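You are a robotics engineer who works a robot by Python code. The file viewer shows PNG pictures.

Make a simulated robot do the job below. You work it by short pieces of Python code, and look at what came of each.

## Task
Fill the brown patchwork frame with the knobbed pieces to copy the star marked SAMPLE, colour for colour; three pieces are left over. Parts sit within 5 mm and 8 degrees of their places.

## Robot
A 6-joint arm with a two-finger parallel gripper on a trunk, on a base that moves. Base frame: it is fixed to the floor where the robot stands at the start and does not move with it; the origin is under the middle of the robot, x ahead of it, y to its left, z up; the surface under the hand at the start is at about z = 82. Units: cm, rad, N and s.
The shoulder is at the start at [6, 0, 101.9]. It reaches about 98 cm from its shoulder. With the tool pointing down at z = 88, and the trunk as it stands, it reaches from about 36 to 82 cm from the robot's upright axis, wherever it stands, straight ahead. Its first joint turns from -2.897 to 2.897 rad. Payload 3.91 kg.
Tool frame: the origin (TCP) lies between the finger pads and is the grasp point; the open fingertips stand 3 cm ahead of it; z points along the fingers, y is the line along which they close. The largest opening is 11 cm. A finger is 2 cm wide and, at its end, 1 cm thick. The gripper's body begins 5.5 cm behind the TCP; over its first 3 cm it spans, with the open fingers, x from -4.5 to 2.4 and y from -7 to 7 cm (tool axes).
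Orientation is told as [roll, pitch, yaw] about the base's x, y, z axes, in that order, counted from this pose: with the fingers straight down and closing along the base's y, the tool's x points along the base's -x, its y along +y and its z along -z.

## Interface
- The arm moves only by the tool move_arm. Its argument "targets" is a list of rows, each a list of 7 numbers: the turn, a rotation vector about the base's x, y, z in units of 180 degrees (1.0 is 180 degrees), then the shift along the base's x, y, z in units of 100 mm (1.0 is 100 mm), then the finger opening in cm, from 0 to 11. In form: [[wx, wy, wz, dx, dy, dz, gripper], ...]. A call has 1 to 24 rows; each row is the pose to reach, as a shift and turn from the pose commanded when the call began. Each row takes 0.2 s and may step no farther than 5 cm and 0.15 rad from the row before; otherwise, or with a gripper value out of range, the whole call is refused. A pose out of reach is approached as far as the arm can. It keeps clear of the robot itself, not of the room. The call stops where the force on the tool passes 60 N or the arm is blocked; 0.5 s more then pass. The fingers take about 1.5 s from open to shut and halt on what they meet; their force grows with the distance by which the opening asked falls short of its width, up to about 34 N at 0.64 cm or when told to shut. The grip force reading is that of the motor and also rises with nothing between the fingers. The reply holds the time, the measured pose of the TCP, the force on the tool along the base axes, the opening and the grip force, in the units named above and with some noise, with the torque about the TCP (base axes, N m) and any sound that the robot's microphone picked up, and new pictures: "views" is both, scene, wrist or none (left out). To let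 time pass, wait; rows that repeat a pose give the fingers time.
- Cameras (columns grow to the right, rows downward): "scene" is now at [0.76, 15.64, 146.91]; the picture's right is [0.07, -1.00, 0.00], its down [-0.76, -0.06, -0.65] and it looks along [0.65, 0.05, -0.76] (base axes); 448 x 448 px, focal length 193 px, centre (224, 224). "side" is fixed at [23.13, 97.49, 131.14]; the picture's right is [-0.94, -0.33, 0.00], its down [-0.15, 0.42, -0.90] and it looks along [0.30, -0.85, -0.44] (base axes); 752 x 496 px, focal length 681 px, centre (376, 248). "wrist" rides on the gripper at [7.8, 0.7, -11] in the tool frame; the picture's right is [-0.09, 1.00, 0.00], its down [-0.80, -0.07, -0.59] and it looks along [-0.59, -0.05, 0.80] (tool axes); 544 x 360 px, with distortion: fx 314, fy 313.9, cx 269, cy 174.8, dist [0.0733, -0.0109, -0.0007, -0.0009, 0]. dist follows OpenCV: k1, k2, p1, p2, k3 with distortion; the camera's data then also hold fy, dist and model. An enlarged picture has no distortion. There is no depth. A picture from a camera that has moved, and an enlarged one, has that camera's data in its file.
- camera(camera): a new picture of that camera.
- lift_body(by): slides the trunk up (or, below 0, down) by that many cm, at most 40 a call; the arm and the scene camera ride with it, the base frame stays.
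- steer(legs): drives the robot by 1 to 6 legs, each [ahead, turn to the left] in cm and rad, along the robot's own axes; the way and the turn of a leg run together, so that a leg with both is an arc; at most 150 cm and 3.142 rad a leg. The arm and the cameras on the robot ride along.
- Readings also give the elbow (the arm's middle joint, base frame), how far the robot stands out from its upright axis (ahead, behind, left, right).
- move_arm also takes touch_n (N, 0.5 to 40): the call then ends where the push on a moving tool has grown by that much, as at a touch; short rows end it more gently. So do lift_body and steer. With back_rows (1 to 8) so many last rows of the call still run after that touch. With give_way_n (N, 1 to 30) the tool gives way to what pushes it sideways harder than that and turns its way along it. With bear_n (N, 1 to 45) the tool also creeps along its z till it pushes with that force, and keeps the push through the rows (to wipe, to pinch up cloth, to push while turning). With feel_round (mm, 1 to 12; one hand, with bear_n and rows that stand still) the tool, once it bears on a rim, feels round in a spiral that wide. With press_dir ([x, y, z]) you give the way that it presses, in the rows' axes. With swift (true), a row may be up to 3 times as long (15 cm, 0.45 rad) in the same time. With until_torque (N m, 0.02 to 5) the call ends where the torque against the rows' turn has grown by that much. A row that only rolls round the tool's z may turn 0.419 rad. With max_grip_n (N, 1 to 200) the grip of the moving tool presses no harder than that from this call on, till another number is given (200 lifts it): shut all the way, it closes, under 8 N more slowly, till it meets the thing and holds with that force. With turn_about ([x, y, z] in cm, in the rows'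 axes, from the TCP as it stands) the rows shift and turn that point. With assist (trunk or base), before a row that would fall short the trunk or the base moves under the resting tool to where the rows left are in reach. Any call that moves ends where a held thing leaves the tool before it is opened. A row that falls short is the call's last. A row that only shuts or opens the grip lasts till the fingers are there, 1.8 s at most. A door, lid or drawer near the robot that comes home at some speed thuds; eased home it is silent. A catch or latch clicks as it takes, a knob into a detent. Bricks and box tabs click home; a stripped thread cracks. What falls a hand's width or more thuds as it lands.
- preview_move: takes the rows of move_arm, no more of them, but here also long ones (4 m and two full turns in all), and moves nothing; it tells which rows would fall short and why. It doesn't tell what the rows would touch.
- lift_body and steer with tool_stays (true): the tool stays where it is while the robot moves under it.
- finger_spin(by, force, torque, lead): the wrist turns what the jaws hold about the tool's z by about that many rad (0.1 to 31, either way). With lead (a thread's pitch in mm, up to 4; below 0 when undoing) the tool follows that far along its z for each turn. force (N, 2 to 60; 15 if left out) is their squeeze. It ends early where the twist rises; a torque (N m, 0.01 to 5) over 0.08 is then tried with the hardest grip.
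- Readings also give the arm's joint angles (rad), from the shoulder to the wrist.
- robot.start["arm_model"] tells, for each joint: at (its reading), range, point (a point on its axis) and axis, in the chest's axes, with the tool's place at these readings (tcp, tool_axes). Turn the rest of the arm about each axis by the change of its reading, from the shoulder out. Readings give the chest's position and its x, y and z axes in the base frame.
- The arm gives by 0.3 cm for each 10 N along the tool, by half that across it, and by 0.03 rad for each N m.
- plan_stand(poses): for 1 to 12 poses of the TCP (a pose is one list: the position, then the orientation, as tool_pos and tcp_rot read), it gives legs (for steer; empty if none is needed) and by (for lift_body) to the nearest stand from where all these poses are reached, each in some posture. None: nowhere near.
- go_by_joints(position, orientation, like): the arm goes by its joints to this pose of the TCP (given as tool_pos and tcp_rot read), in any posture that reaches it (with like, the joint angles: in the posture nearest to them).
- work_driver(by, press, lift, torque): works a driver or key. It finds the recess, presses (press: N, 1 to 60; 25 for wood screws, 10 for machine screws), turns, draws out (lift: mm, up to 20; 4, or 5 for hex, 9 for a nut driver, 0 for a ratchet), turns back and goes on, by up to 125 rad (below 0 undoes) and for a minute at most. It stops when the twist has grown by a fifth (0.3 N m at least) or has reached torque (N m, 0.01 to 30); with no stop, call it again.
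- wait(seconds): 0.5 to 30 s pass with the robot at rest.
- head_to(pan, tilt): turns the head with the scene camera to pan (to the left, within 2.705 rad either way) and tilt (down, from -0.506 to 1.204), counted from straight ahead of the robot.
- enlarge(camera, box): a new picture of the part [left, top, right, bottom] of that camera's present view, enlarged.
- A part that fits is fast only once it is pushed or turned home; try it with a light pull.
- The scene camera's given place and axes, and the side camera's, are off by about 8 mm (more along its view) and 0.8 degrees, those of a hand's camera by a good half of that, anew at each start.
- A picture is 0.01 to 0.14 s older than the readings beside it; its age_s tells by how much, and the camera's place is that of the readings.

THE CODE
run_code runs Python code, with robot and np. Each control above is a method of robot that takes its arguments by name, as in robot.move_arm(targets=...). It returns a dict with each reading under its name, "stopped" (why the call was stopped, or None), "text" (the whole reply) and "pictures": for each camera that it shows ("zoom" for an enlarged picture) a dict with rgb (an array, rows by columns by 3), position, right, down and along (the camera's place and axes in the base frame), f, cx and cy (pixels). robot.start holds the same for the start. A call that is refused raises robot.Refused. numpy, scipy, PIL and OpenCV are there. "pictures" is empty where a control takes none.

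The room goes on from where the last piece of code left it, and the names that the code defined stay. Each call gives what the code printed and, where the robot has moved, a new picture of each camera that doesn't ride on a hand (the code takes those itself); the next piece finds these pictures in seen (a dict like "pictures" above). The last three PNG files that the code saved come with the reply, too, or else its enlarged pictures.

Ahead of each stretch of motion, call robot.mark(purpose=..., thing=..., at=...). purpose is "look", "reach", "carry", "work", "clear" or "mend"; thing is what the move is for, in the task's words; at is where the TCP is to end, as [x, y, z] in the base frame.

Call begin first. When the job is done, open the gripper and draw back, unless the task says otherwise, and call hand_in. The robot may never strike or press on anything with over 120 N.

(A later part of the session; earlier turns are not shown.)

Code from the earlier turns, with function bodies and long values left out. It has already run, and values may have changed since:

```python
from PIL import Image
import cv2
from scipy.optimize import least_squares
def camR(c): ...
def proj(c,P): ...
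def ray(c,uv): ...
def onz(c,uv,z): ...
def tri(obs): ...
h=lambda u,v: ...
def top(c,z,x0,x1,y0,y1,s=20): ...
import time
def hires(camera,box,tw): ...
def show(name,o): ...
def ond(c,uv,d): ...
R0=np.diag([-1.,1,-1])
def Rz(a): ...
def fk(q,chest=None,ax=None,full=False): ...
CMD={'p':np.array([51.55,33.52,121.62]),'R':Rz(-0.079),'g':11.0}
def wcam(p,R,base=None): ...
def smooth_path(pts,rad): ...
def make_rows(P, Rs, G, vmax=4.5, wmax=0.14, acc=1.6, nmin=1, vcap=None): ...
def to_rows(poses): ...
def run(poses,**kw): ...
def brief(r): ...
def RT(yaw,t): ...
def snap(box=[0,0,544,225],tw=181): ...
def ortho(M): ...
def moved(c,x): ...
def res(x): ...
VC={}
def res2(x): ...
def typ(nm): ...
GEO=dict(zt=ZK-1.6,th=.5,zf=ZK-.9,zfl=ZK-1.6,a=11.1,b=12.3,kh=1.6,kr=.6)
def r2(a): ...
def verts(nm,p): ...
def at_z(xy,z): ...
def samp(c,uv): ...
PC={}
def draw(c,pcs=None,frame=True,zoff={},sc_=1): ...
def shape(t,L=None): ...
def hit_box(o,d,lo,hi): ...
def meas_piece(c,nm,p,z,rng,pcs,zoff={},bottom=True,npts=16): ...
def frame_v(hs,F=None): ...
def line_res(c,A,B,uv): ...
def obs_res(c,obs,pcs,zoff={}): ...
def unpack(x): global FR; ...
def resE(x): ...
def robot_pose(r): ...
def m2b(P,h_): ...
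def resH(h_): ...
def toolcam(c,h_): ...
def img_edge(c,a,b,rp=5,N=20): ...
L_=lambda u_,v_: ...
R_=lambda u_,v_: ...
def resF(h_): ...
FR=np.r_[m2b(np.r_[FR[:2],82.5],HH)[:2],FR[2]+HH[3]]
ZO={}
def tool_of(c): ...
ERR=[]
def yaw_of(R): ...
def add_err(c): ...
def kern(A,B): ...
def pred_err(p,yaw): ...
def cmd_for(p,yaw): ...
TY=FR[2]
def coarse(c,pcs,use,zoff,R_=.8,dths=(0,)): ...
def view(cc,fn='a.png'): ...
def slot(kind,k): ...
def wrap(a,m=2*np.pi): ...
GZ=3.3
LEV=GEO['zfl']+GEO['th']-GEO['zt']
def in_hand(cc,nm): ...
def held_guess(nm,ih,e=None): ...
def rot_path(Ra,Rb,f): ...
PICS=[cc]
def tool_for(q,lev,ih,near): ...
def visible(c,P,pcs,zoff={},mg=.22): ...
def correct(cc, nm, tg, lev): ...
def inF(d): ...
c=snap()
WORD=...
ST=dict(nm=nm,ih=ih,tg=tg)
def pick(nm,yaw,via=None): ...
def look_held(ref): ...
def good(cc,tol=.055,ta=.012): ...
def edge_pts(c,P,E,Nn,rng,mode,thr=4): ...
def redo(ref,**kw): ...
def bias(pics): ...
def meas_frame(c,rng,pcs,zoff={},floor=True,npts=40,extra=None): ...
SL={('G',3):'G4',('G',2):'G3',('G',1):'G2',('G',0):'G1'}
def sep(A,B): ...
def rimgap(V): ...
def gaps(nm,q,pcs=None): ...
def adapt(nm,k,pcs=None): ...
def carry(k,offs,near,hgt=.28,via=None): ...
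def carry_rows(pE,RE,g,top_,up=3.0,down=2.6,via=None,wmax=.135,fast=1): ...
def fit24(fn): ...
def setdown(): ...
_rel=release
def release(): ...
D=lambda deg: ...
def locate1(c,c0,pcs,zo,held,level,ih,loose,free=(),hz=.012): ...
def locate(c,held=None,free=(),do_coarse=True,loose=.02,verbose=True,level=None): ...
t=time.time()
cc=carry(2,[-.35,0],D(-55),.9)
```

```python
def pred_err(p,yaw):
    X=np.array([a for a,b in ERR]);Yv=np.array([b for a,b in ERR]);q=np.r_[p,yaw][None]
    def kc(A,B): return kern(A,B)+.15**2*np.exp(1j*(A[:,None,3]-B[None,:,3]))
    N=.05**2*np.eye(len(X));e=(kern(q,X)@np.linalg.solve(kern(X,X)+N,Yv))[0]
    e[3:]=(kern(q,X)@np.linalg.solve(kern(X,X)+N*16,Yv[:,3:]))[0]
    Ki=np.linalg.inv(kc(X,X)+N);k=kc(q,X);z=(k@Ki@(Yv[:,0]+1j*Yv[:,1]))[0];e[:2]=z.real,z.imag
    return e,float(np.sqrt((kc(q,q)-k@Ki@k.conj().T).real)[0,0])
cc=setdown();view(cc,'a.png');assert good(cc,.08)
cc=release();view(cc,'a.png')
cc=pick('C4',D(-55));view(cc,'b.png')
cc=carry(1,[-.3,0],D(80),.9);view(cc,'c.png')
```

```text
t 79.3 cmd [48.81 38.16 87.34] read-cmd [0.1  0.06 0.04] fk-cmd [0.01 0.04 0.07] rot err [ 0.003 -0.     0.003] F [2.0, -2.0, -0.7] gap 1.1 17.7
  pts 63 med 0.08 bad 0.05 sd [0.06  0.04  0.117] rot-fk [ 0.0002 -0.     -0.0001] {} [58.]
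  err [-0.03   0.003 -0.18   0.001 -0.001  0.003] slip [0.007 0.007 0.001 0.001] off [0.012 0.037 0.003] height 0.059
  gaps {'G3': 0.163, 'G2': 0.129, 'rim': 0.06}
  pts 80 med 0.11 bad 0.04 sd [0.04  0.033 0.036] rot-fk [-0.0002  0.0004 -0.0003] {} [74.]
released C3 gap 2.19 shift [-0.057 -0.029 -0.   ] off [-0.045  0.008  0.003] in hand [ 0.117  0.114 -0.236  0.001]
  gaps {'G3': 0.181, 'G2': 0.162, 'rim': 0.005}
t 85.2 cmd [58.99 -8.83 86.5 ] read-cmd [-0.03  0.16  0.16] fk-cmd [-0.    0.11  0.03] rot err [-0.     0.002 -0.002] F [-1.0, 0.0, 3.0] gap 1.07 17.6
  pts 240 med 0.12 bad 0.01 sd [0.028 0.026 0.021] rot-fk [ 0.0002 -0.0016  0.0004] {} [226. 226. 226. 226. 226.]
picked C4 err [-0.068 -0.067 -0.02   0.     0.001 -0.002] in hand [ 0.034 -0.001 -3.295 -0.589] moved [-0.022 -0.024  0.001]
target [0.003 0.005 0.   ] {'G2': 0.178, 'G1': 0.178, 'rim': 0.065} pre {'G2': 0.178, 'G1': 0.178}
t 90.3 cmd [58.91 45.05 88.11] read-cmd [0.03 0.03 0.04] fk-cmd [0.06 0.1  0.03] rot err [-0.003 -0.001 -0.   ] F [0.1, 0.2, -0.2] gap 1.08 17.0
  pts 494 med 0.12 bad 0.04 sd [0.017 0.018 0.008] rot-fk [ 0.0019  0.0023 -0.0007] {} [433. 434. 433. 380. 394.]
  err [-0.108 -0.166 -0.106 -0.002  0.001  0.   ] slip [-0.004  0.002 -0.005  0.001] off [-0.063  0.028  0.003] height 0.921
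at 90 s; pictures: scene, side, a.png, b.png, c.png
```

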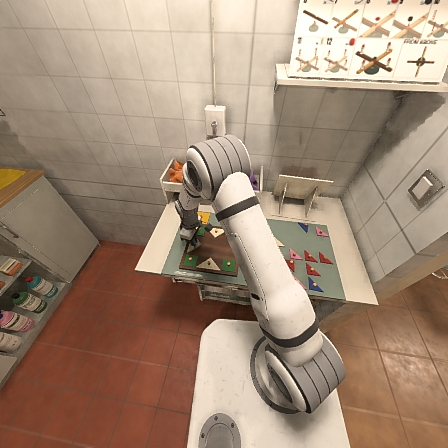

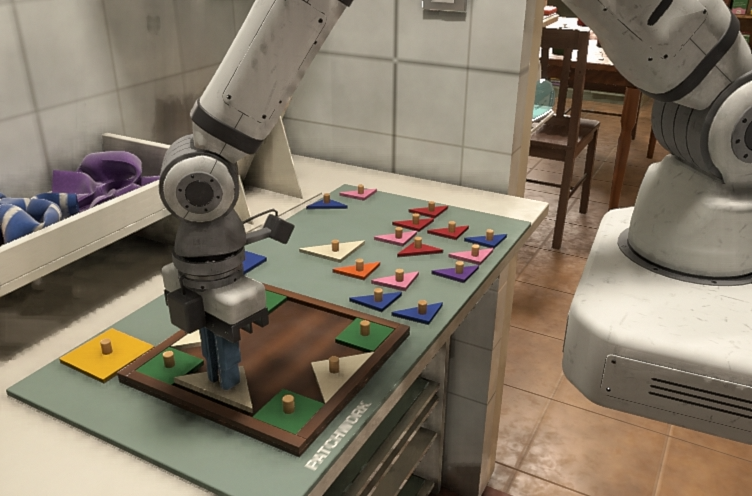

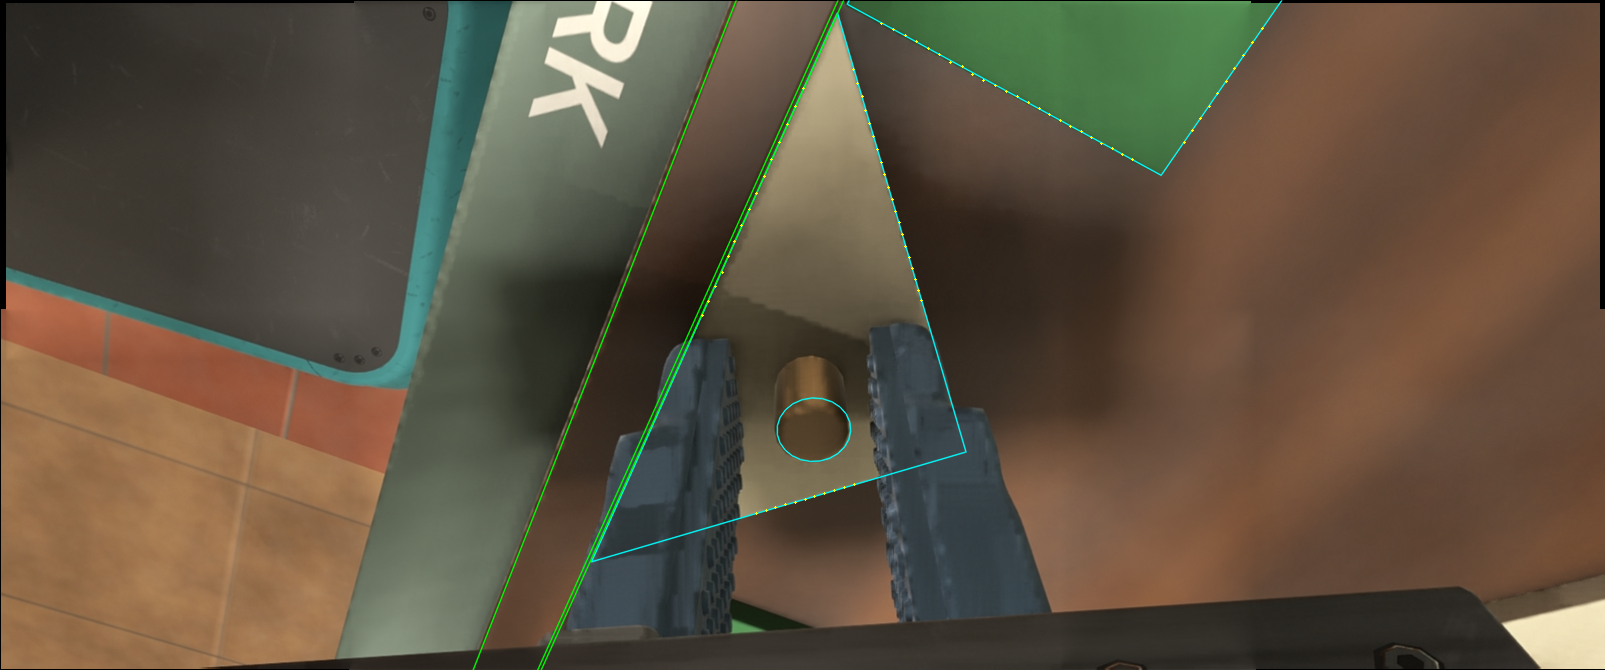

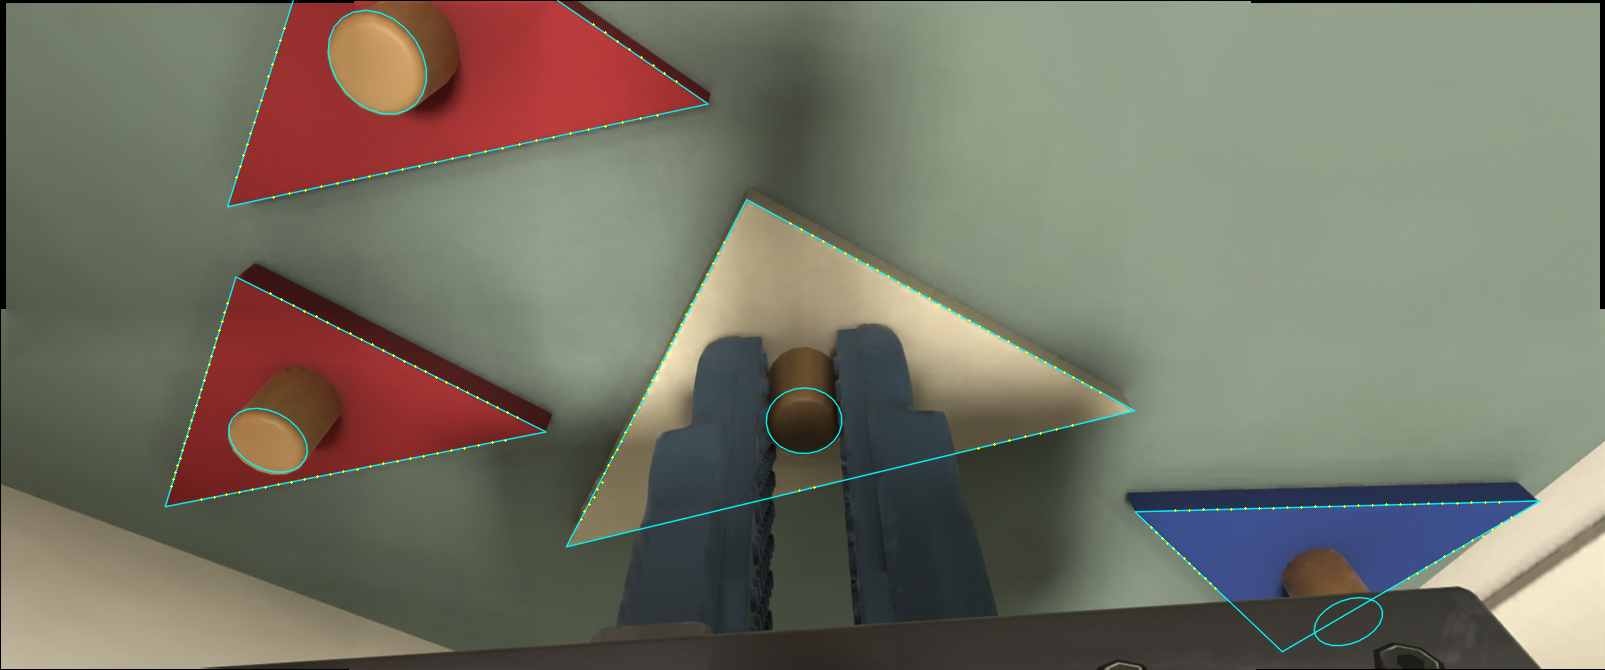

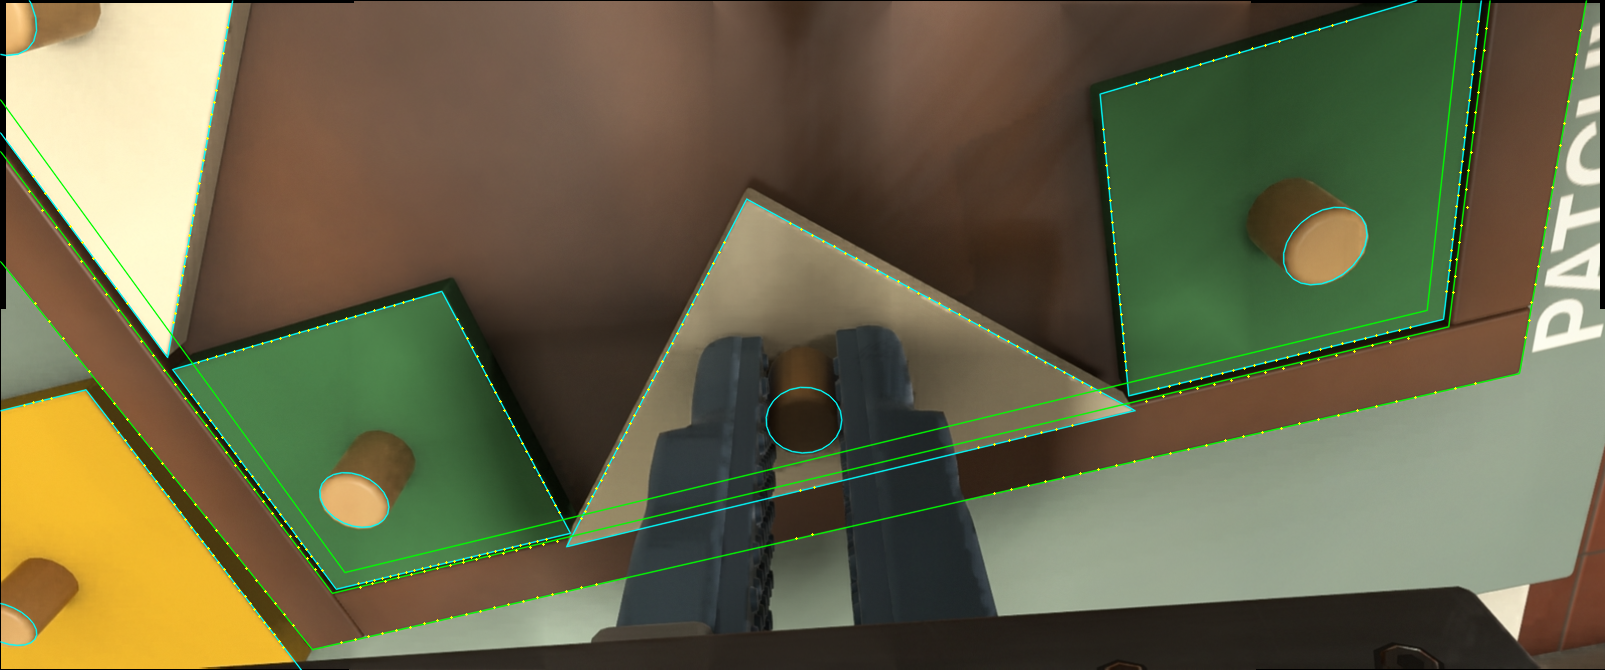

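```python
def fixed_view(which,box,tw):
    c=hires('side' if which=='D0' else 'scene',box,tw)
    c.update({k:VC[which][k] for k in('position','right','down','along')});return c
cc=setdown();view(cc,'a.png');assert good(cc,.08)
cc=release();view(cc,'a.png')
cc=pick('C2',D(-15))
cc=carry(3,[-.3,0],D(-60),.9);view(cc,'b.png')
c=fixed_view('D0',[110,270,420,460],160);Image.fromarray(draw(c,{k:PC[k] for k in ZO},zoff=ZO)).save('c.png')
```

```text
t 91.5 cmd [59.01 45.31 87.2 ] read-cmd [ 0.02 -0.02  0.05] fk-cmd [ 0.05  0.02 -0.08] rot err [-0.003 -0.001  0.002] F [-0.1, -0.4, 0.0] gap 1.08 17.5
  pts 468 med 0.12 bad 0.06 sd [0.016 0.017 0.009] rot-fk [ 0.0021  0.0008 -0.0014] {} [395.]
  err [-0.013 -0.269 -0.128 -0.003  0.001  0.002] slip [-0.003  0.003  0.     0.   ] off [ 0.109 -0.088  0.002] height -0.007
  gaps {'G2': 0.297, 'G1': 0.083, 'rim': 0.145}
Traceback (most recent call last):
  File "code35", line 5, in <module>
    cc=setdown();view(cc,'a.png');assert good(cc,.08)
                                         ~~~~^^^^^^^^
AssertionError
at 92 s; pictures: scene, side, a.png
```

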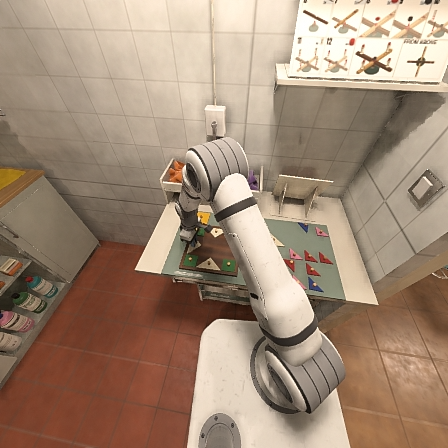

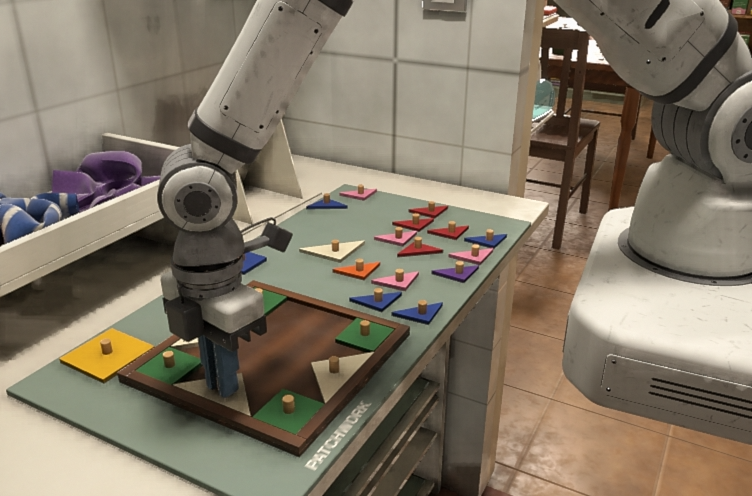

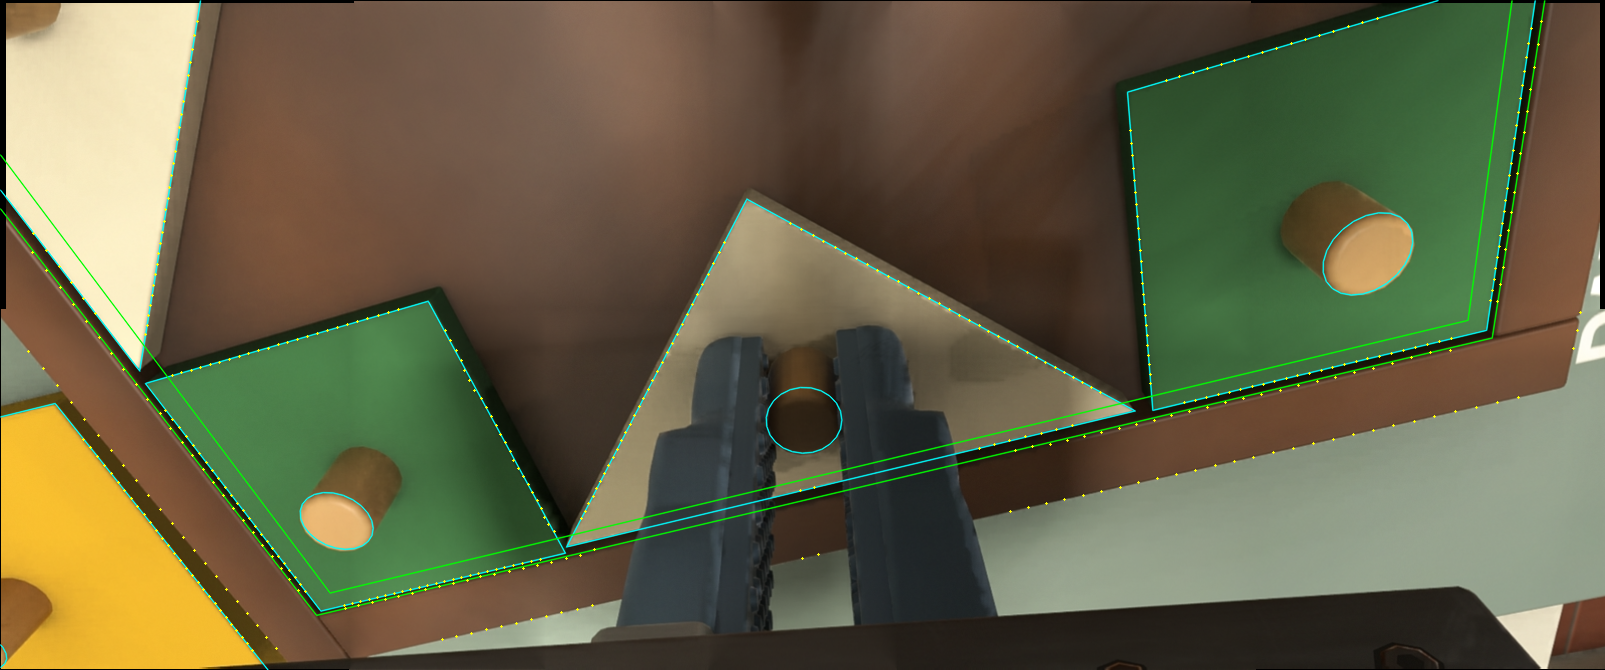

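```python
def nudge(gain=.85):
    nm=ST['nm'];pE,RE=correct(PICS[-1],nm,ST['tg'],LEV+.02);pE=CMD['p']+(pE-CMD['p'])*gain
    r=run([((pE+CMD['p'])/2,RE,0),(pE,RE,0)]);brief(r);assert not r['stopped']
    cc=look_held(ST['tg']);print('  gaps',gaps(nm,cc['pcs'][nm],cc['pcs']));return cc
cc=nudge();view(cc,'a.png');assert good(cc,.08)
cc=release();view(cc,'a.png')
cc=pick('C2',D(-15))
cc=carry(3,[-.3,0],D(-60),.9);view(cc,'b.png')
c=fixed_view('D0',[110,270,420,460],160);Image.fromarray(draw(c,{k:PC[k] for k in ZO},zoff=ZO)).save('c.png')
```

```text
t 92.3 cmd [58.93 45.4  87.22] read-cmd [ 0.01  0.01 -0.06] fk-cmd [ 0.11  0.01 -0.01] rot err [-0.002 -0.001  0.004] F [0.2, 0.6, 0.7] gap 1.08 17.8
  pts 467 med 0.14 bad 0.05 sd [0.016 0.017 0.009] rot-fk [ 0.0015  0.0018 -0.0001] {} [397.]
  err [-0.062 -0.248 -0.152 -0.001  0.001  0.004] slip [-0.003  0.002 -0.002  0.   ] off [-0.035  0.004  0.001] height -0.009
  gaps {'G2': 0.153, 'G1': 0.225, 'rim': 0.054}
  pts 436 med 0.12 bad 0.05 sd [0.016 0.018 0.009] rot-fk [0.0015 0.002  0.0002] {} [369.]
released C4 gap 2.2 shift [-0.04   0.002 -0.003] off [-0.075  0.006 -0.002] in hand [-0.019  0.037  0.009  0.003]
  gaps {'G2': 0.121, 'G1': 0.256, 'rim': 0.047}
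t 98.3 cmd [61.07  8.42 86.57] read-cmd [0.08 0.05 0.07] fk-cmd [-0.01  0.13  0.  ] rot err [ 0.003  0.003 -0.004] F [-0.1, 0.2, 0.5] gap 1.04 18.1
  pts 130 med 0.14 bad 0.01 sd [0.03  0.032 0.022] rot-fk [ 0.0018 -0.0007 -0.0001] {} [113. 113. 113. 114. 114.]
picked C2 err [-0.162 -0.096 -0.074  0.003  0.002 -0.001] in hand [ 0.056  0.003 -3.31  -1.31 ] moved [0.025 0.011 0.001]
target [ 0.04  -0.005  0.   ] {'G4': 0.14, 'G3': 0.14, 'rim': 0.065} pre {'G4': 0.14, 'G3': 0.139}
t 101.3 cmd [56.25 28.25 88.18] read-cmd [-0.12  0.14  0.23] fk-cmd [0.12 0.11 0.12] rot err [-0.001 -0.001  0.002] F [0.6, 0.5, -0.2] gap 1.04 18.3
  pts 471 med 0.12 bad 0.04 sd [0.021 0.018 0.009] rot-fk [-0.001   0.0004 -0.0007] {'G3': [0.038, -0.013, -0.002], 'B2': [-0.009, 0.021, 0.001]} [420. 421. 420. 389. 421.]
  err [-0.04   0.031 -0.072 -0.002 -0.003  0.002] slip [-0.001  0.009  0.005 -0.001] off [0.038 0.047 0.002] height 1.019
at 101 s; pictures: scene, side, a.png, b.png, c.png
```

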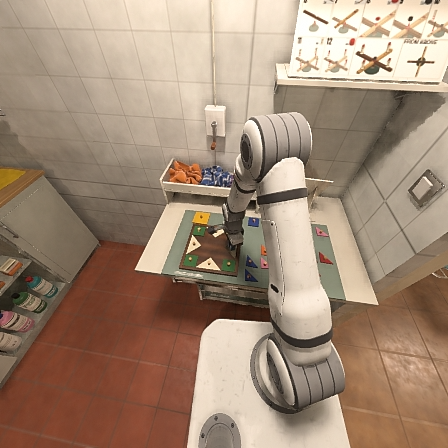

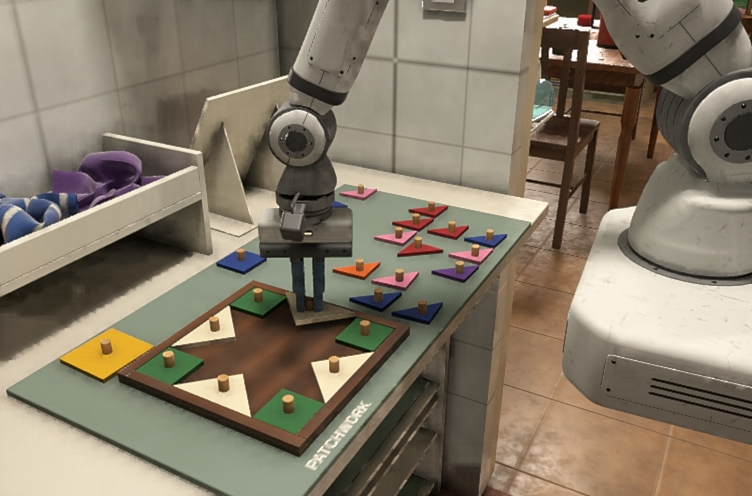

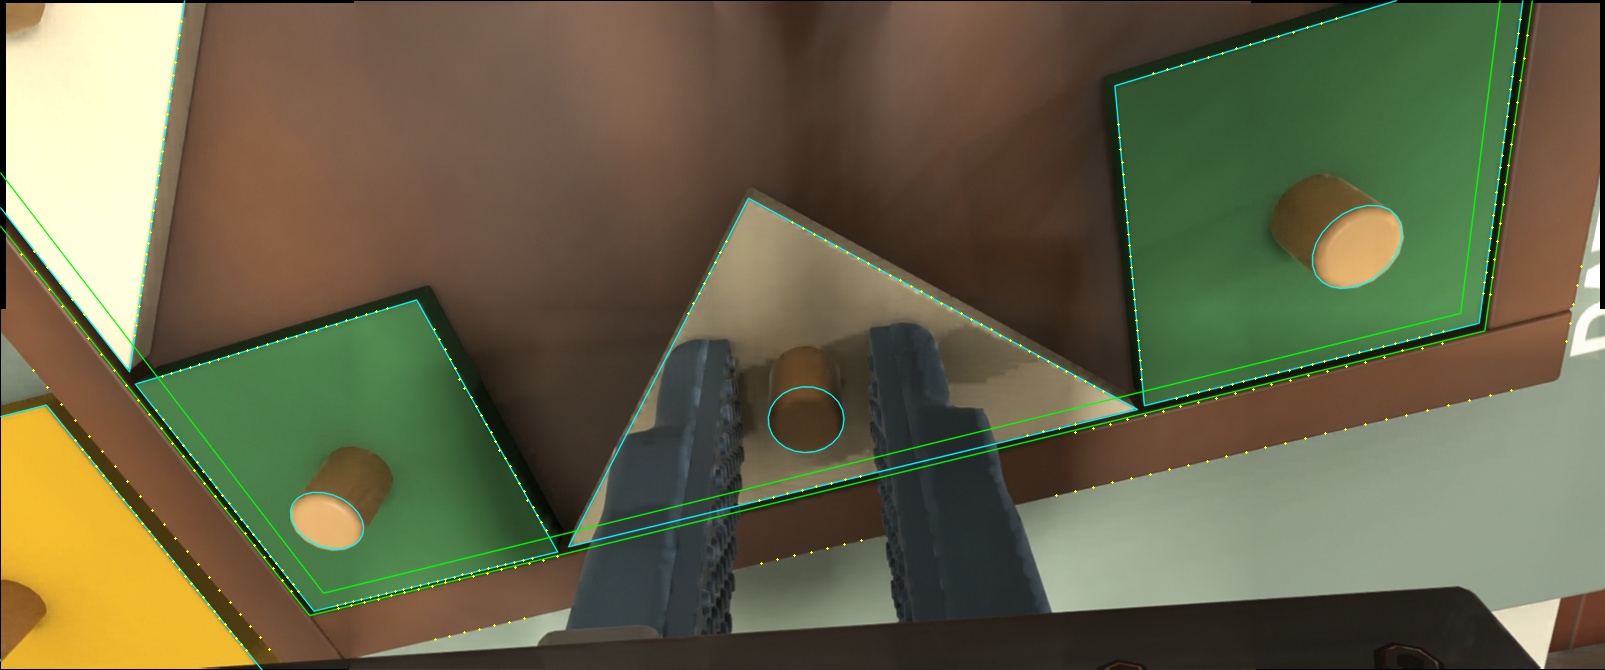

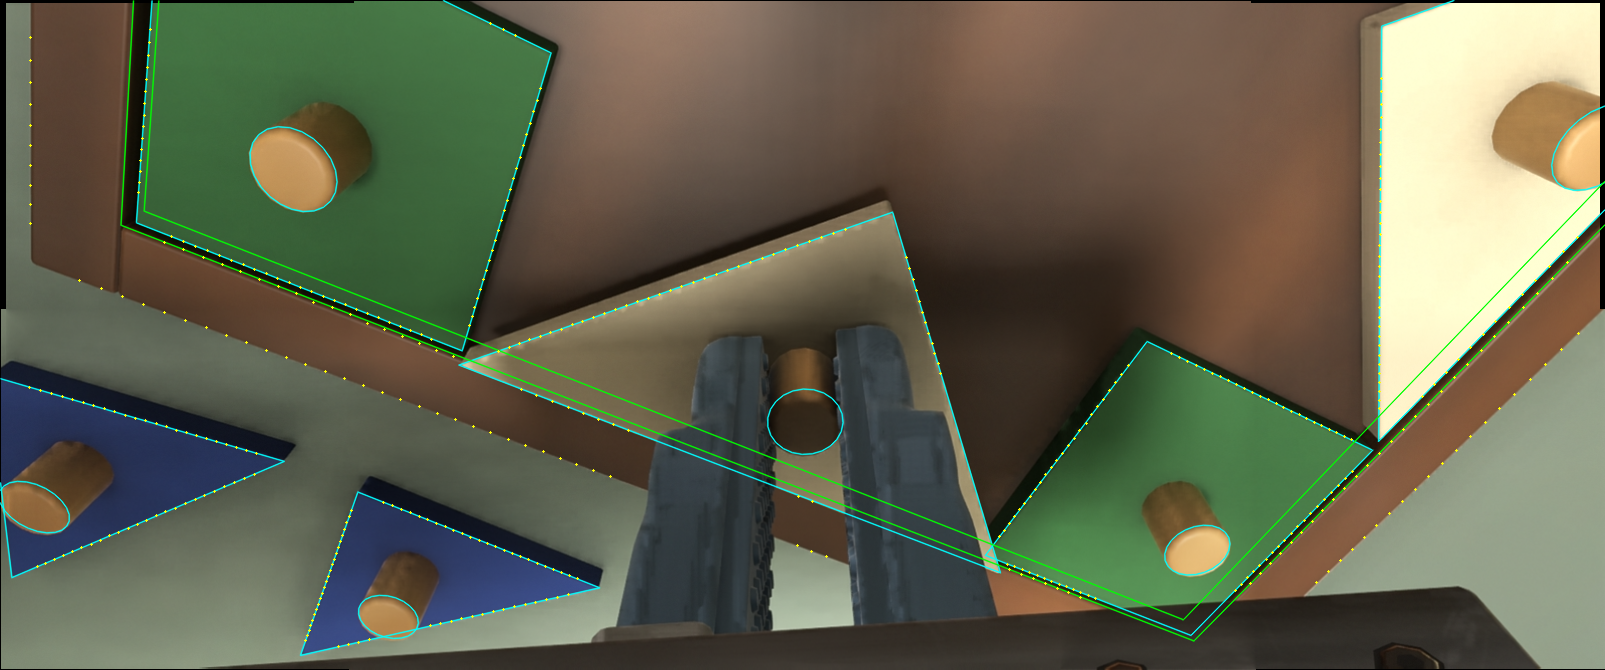

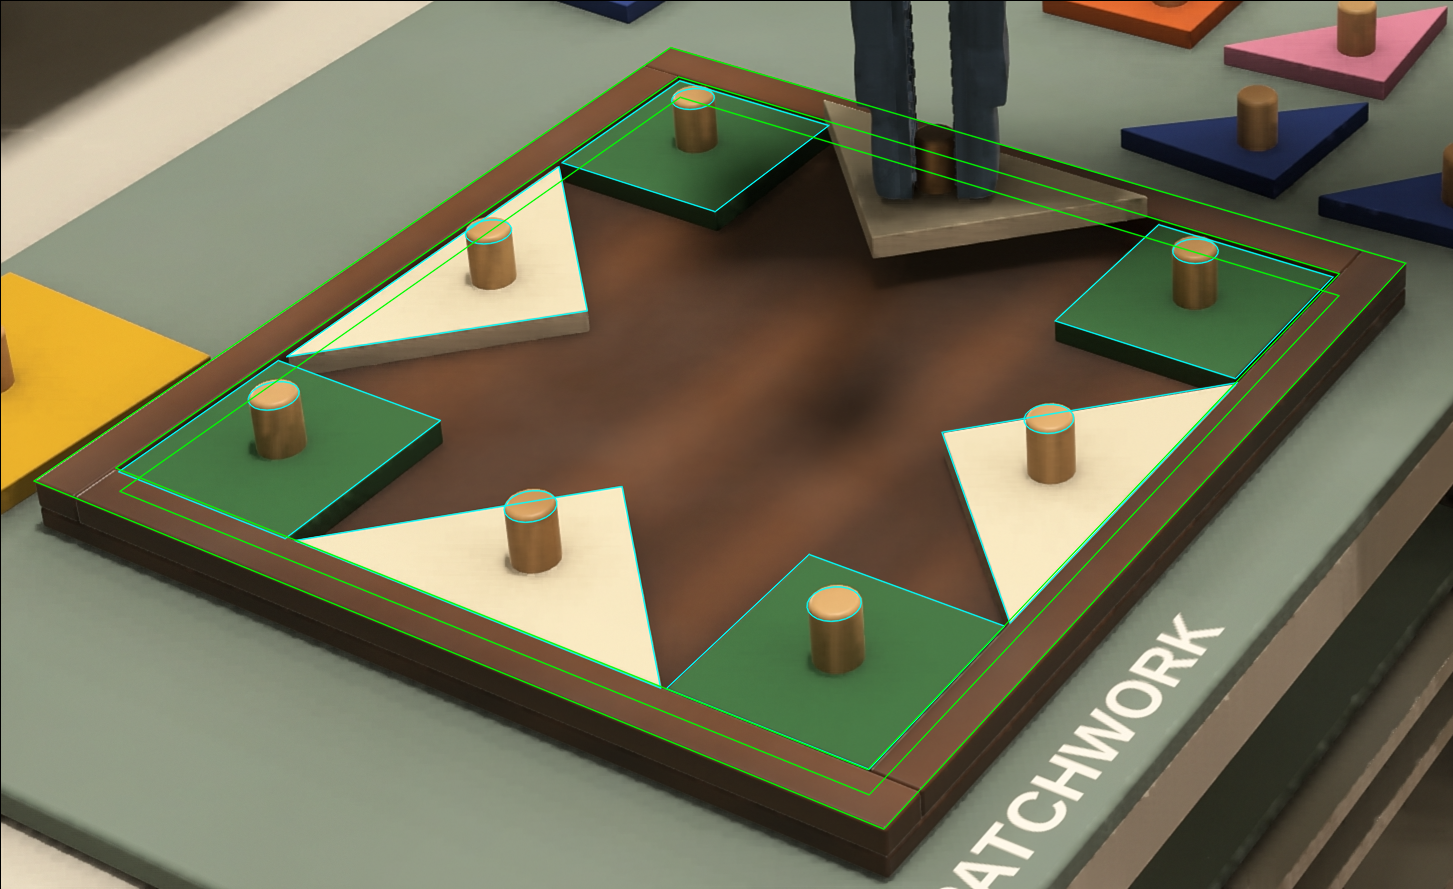

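```python
def commit(cc):
    for k in cc['pcs']:
        if k in ZO and k!=cc['held']: PC[k]=cc['pcs'][k].copy()
commit(PICS[-1]);cc=redo(ST['tg']+ST['offs']);commit(cc)
cc=setdown();view(cc,'a.png');print(good(cc,.08))
print({k:round(np.degrees(wrap(PC[k][2]-TY)),1) for k in PC if k not in ZO})
```

```text
pts 471 med 0.11 bad 0.05 sd [0.021 0.018 0.009] rot-fk [-0.0011  0.0006 -0.0008] {'B2': [-0.008, 0.02, 0.001]} [423. 423. 422. 423. 423.]
  err [-0.036  0.031 -0.073 -0.002 -0.003  0.002] slip [-0.002  0.009  0.007 -0.001] off [0.041 0.048 0.002] height 1.019
t 102.5 cmd [56.17 27.91 87.17] read-cmd [0.   0.12 0.03] fk-cmd [0.07 0.01 0.02] rot err [-0.001 -0.001  0.003] F [-0.5, 0.7, 0.2] gap 1.04 18.0
  pts 423 med 0.14 bad 0.04 sd [0.019 0.02  0.009] rot-fk [-0.001  -0.0002 -0.0006] {} [381.]
  err [-0.054  0.023 -0.109 -0.001 -0.003  0.004] slip [-0.001  0.006  0.009 -0.002] off [-0.02  -0.012  0.   ] height -0.023
  gaps {'G4': 0.129, 'G3': 0.1, 'rim': 0.051}
True
{'Y': np.float64(-2.2), 'BS': np.float64(-2.0), 'B1': np.float64(76.6), 'P1': np.float64(-89.2), 'C2': np.float64(-90.1), 'O': np.float64(-88.4), 'P2': np.float64(-89.4), 'R1': np.float64(-93.9), 'R2': np.float64(-92.8), 'R3': np.float64(85.6), 'R4': np.float64(-91.5), 'B2': np.float64(-94.0), 'P3': np.float64(-85.8), 'B3': np.float64(-86.2), 'V': np.float64(-93.0), 'P4': np.float64(-92.0), 'B4': np.float64(-94.4)}
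at 102 s; pictures: scene, side, a.png
```

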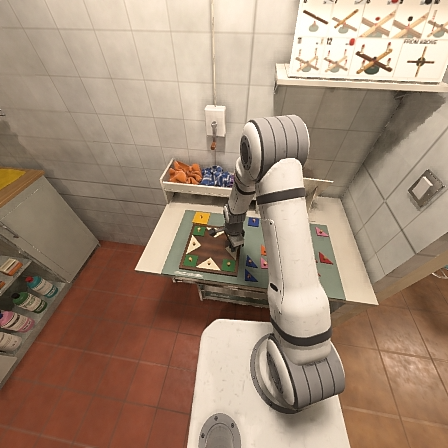

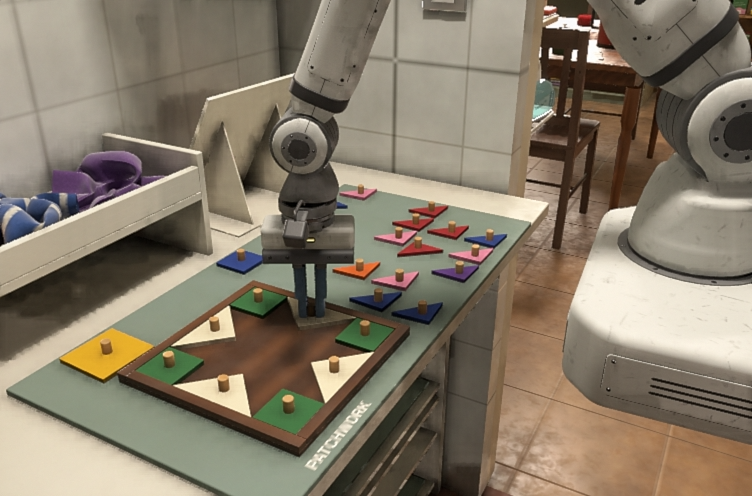

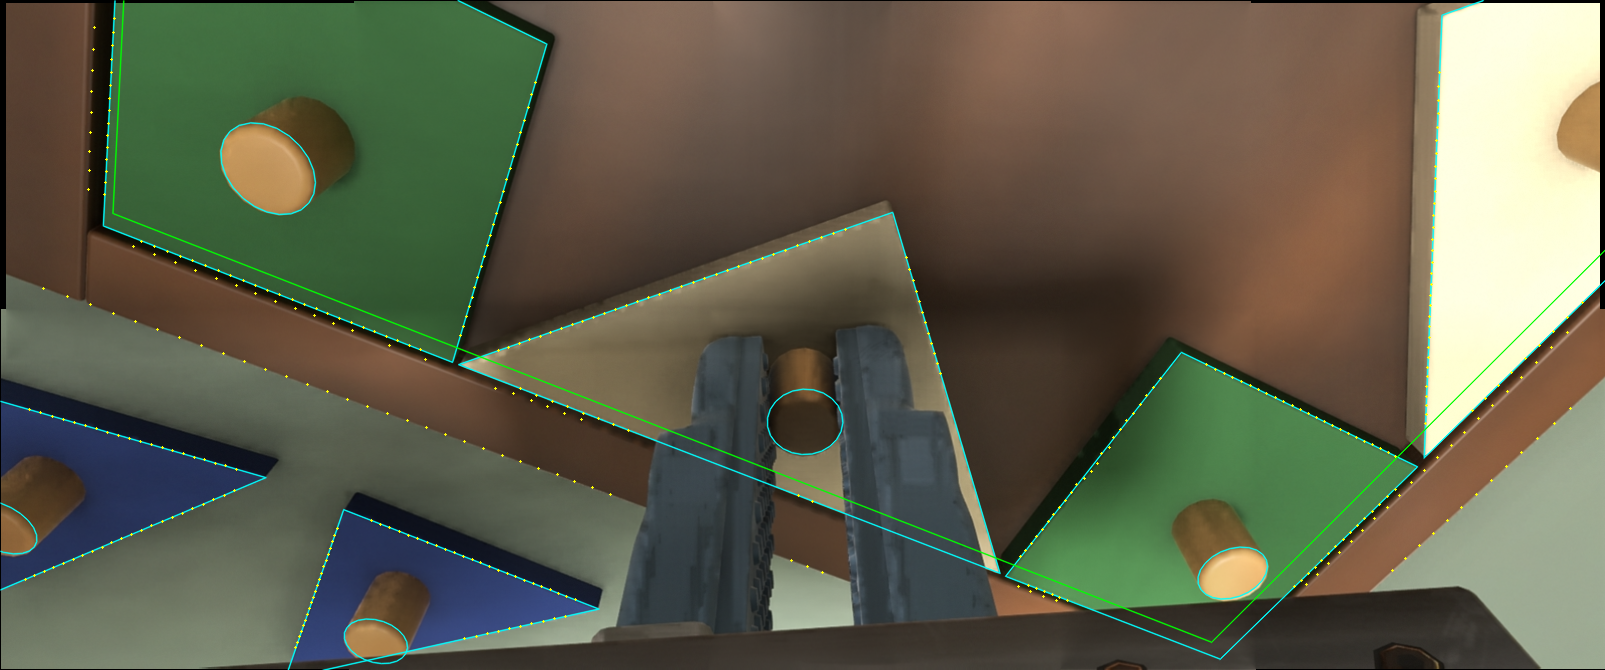

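```python
def fetch(nm,k,psi,rot,offs=None,hgt=None):
    cc=pick(nm,D(psi));view(cc,'b.png')
    offs=offs if offs is not None else {'P':[-.7,-.26],'B':[-.7,.26],'R':[-.28,-.28]}[nm[0]]
    cc=carry(k,offs,D(psi+rot),hgt or .25);view(cc,'c.png');return cc
def finish():
    commit(PICS[-1]);cc=setdown();view(cc,'a.png');assert good(cc,.085);commit(cc)
    cc=release();view(cc,'a.png');return cc
commit(cc);cc=release();view(cc,'a.png')
cc=fetch('B2',0,-60,94)
```

```text
pts 401 med 0.11 bad 0.05 sd [0.02  0.021 0.009] rot-fk [-0.0015 -0.0002  0.0002] {} [361.]
released C2 gap 2.16 shift [-0.039 -0.029  0.   ] off [-0.059 -0.041  0.   ] in hand [-0.017 -0.092  0.035 -0.002]
  gaps {'G4': 0.172, 'G3': 0.076, 'rim': 0.022}
t 106.4 cmd [49.71 20.47 86.61] read-cmd [0.09 0.1  0.04] fk-cmd [ 0.09  0.04 -0.06] rot err [-0.002 -0.001  0.004] F [0.0, 0.6, 0.4] gap 1.08 18.1
  pts 183 med 0.11 bad 0.0 sd [0.035 0.024 0.019] rot-fk [ 0.0007 -0.0016  0.0001] {'C2': [-0.005, 0.024, -0.0], 'B3': [0.012, 0.027, 0.002]} [177. 177. 177. 177. 177.]
picked B2 err [-0.02   0.004 -0.122 -0.    -0.003  0.004] in hand [-0.002 -0.007 -3.301 -0.599] moved [ 0.094  0.01  -0.002]
target [-0.024 -0.034  0.   ] {'G4': 0.075, 'C1': 0.075, 'rim': 0.135} pre {'G4': 0.335}
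t 111.3 cmd [63.4  32.   87.47] read-cmd [ 0.01  0.08 -0.1 ] fk-cmd [-0.03  0.16 -0.02] rot err [ 0.002  0.001 -0.001] F [0.1, 0.0, 0.6] gap 1.08 17.5
  pts 291 med 0.12 bad 0.04 sd [0.023 0.021 0.016] rot-fk [ 0.0005  0.0003 -0.0001] {'BS': [0.006, 0.032, -0.001]} [255. 255. 254. 255. 255.]
  err [-0.19  -0.082 -0.218  0.002  0.    -0.002] slip [-0.01   0.     0.007  0.002] off [-0.085  0.048  0.   ] height 0.182
at 111 s; pictures: scene, side, a.png, b.png, c.png
```

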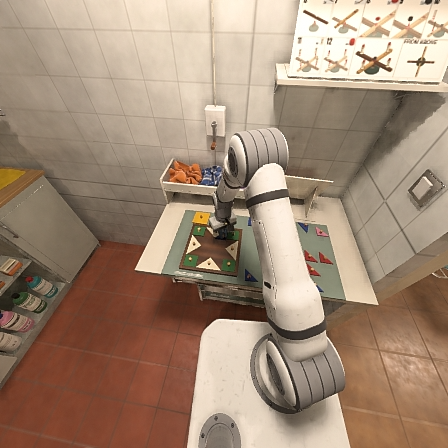

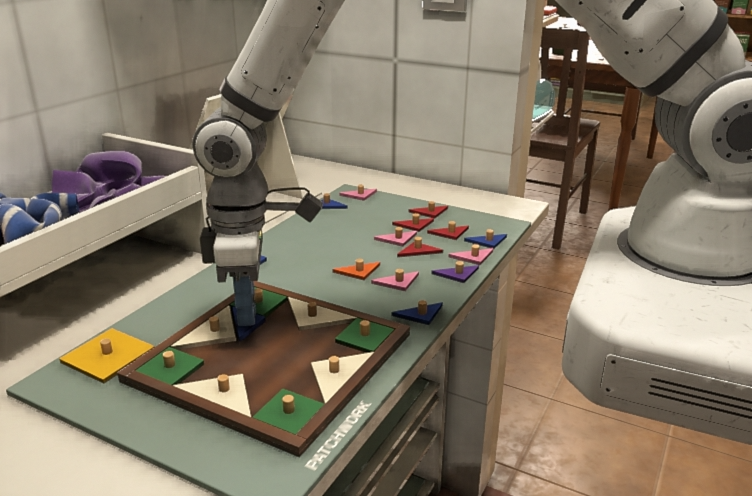

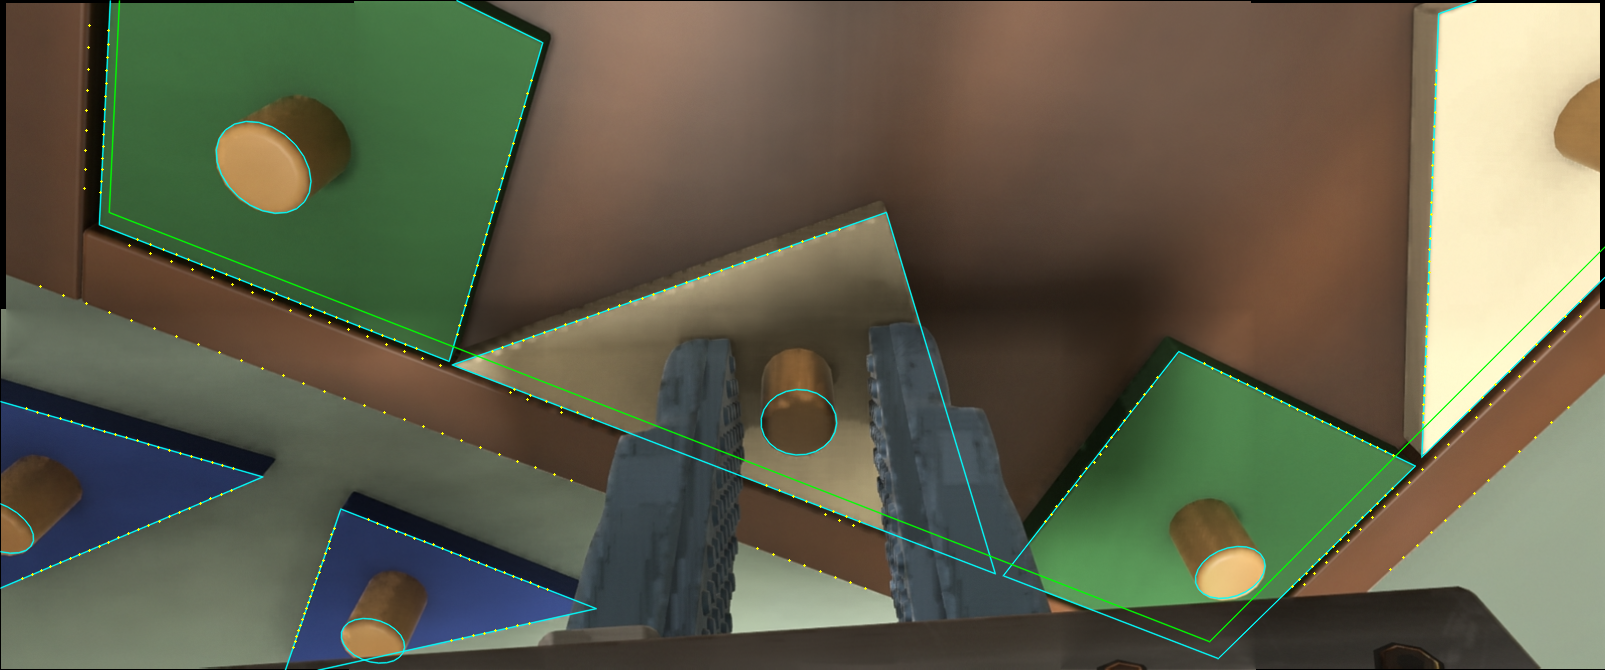

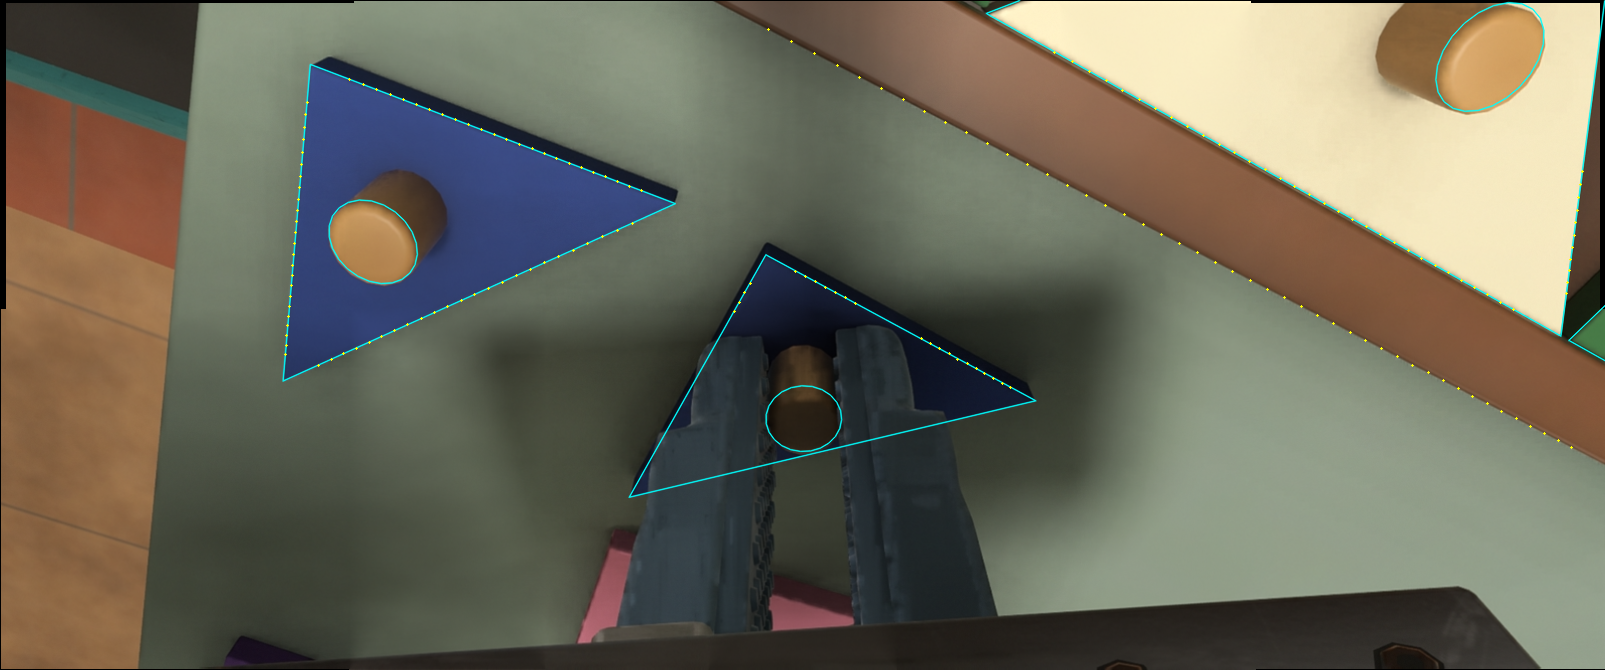

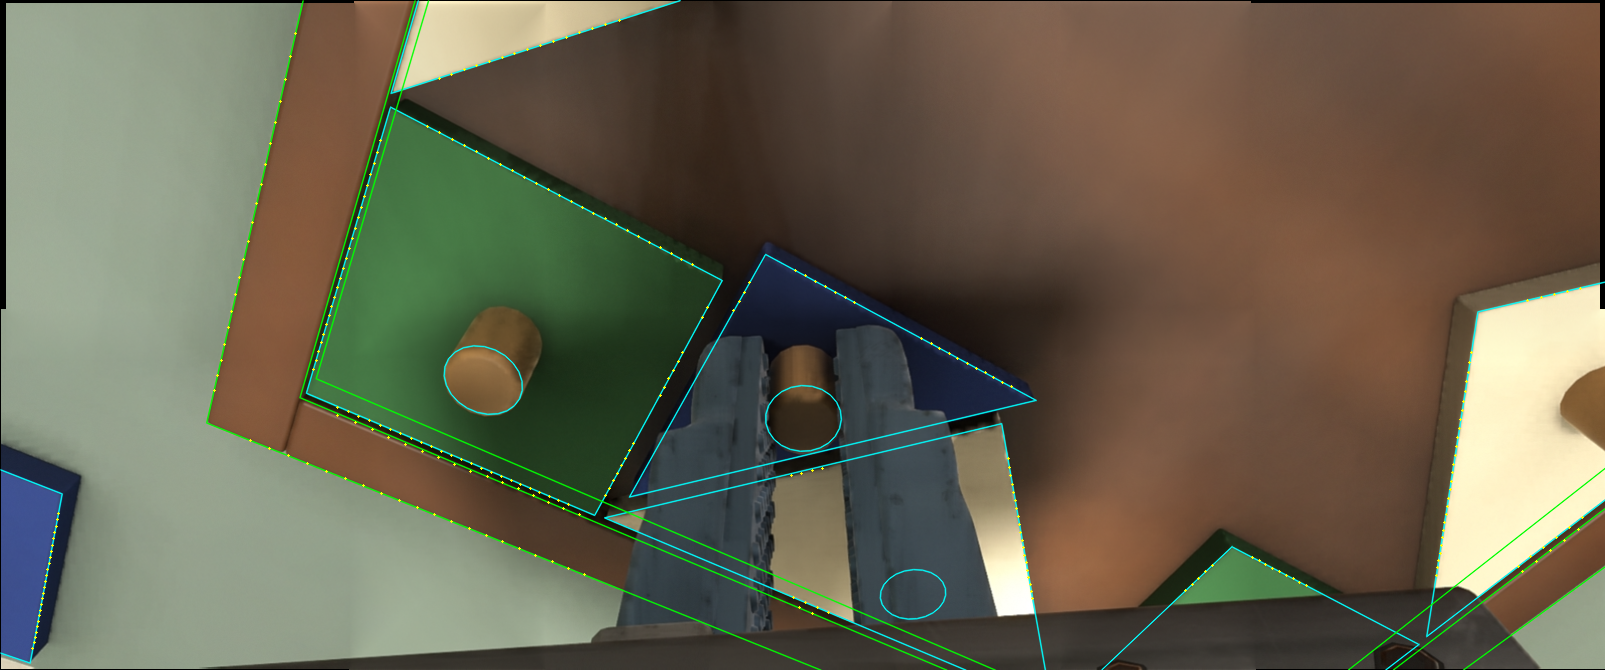

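```python
cc=finish()
cc=fetch('B1',1,0,13)
```

```text
t 112.3 cmd [64.14 31.57 87.3 ] read-cmd [ 0.13  0.12 -0.11] fk-cmd [ 0.13  0.17 -0.01] rot err [ 0.002  0.001 -0.   ] F [-0.7, 0.8, -0.6] gap 1.08 17.6
  pts 263 med 0.12 bad 0.03 sd [0.025 0.025 0.018] rot-fk [ 0.0007  0.0007 -0.0004] {'BS': [0.004, 0.031, -0.001]} [232.]
  err [-0.08  -0.073 -0.201  0.003 -0.001 -0.003] slip [-0.006  0.002 -0.001  0.001] off [ 0.114  0.033 -0.001] height 0.017
  gaps {'G4': 0.107, 'C1': -0.02, 'rim': 0.012}
Traceback (most recent call last):
  File "code39", line 2, in <module>
    cc=finish()
  File "code38", line 7, in finish
    commit(PICS[-1]);cc=setdown();view(cc,'a.png');assert good(cc,.085);commit(cc)
                                                          ~~~~^^^^^^^^^
AssertionError
at 112 s; pictures: scene, side, a.png
```

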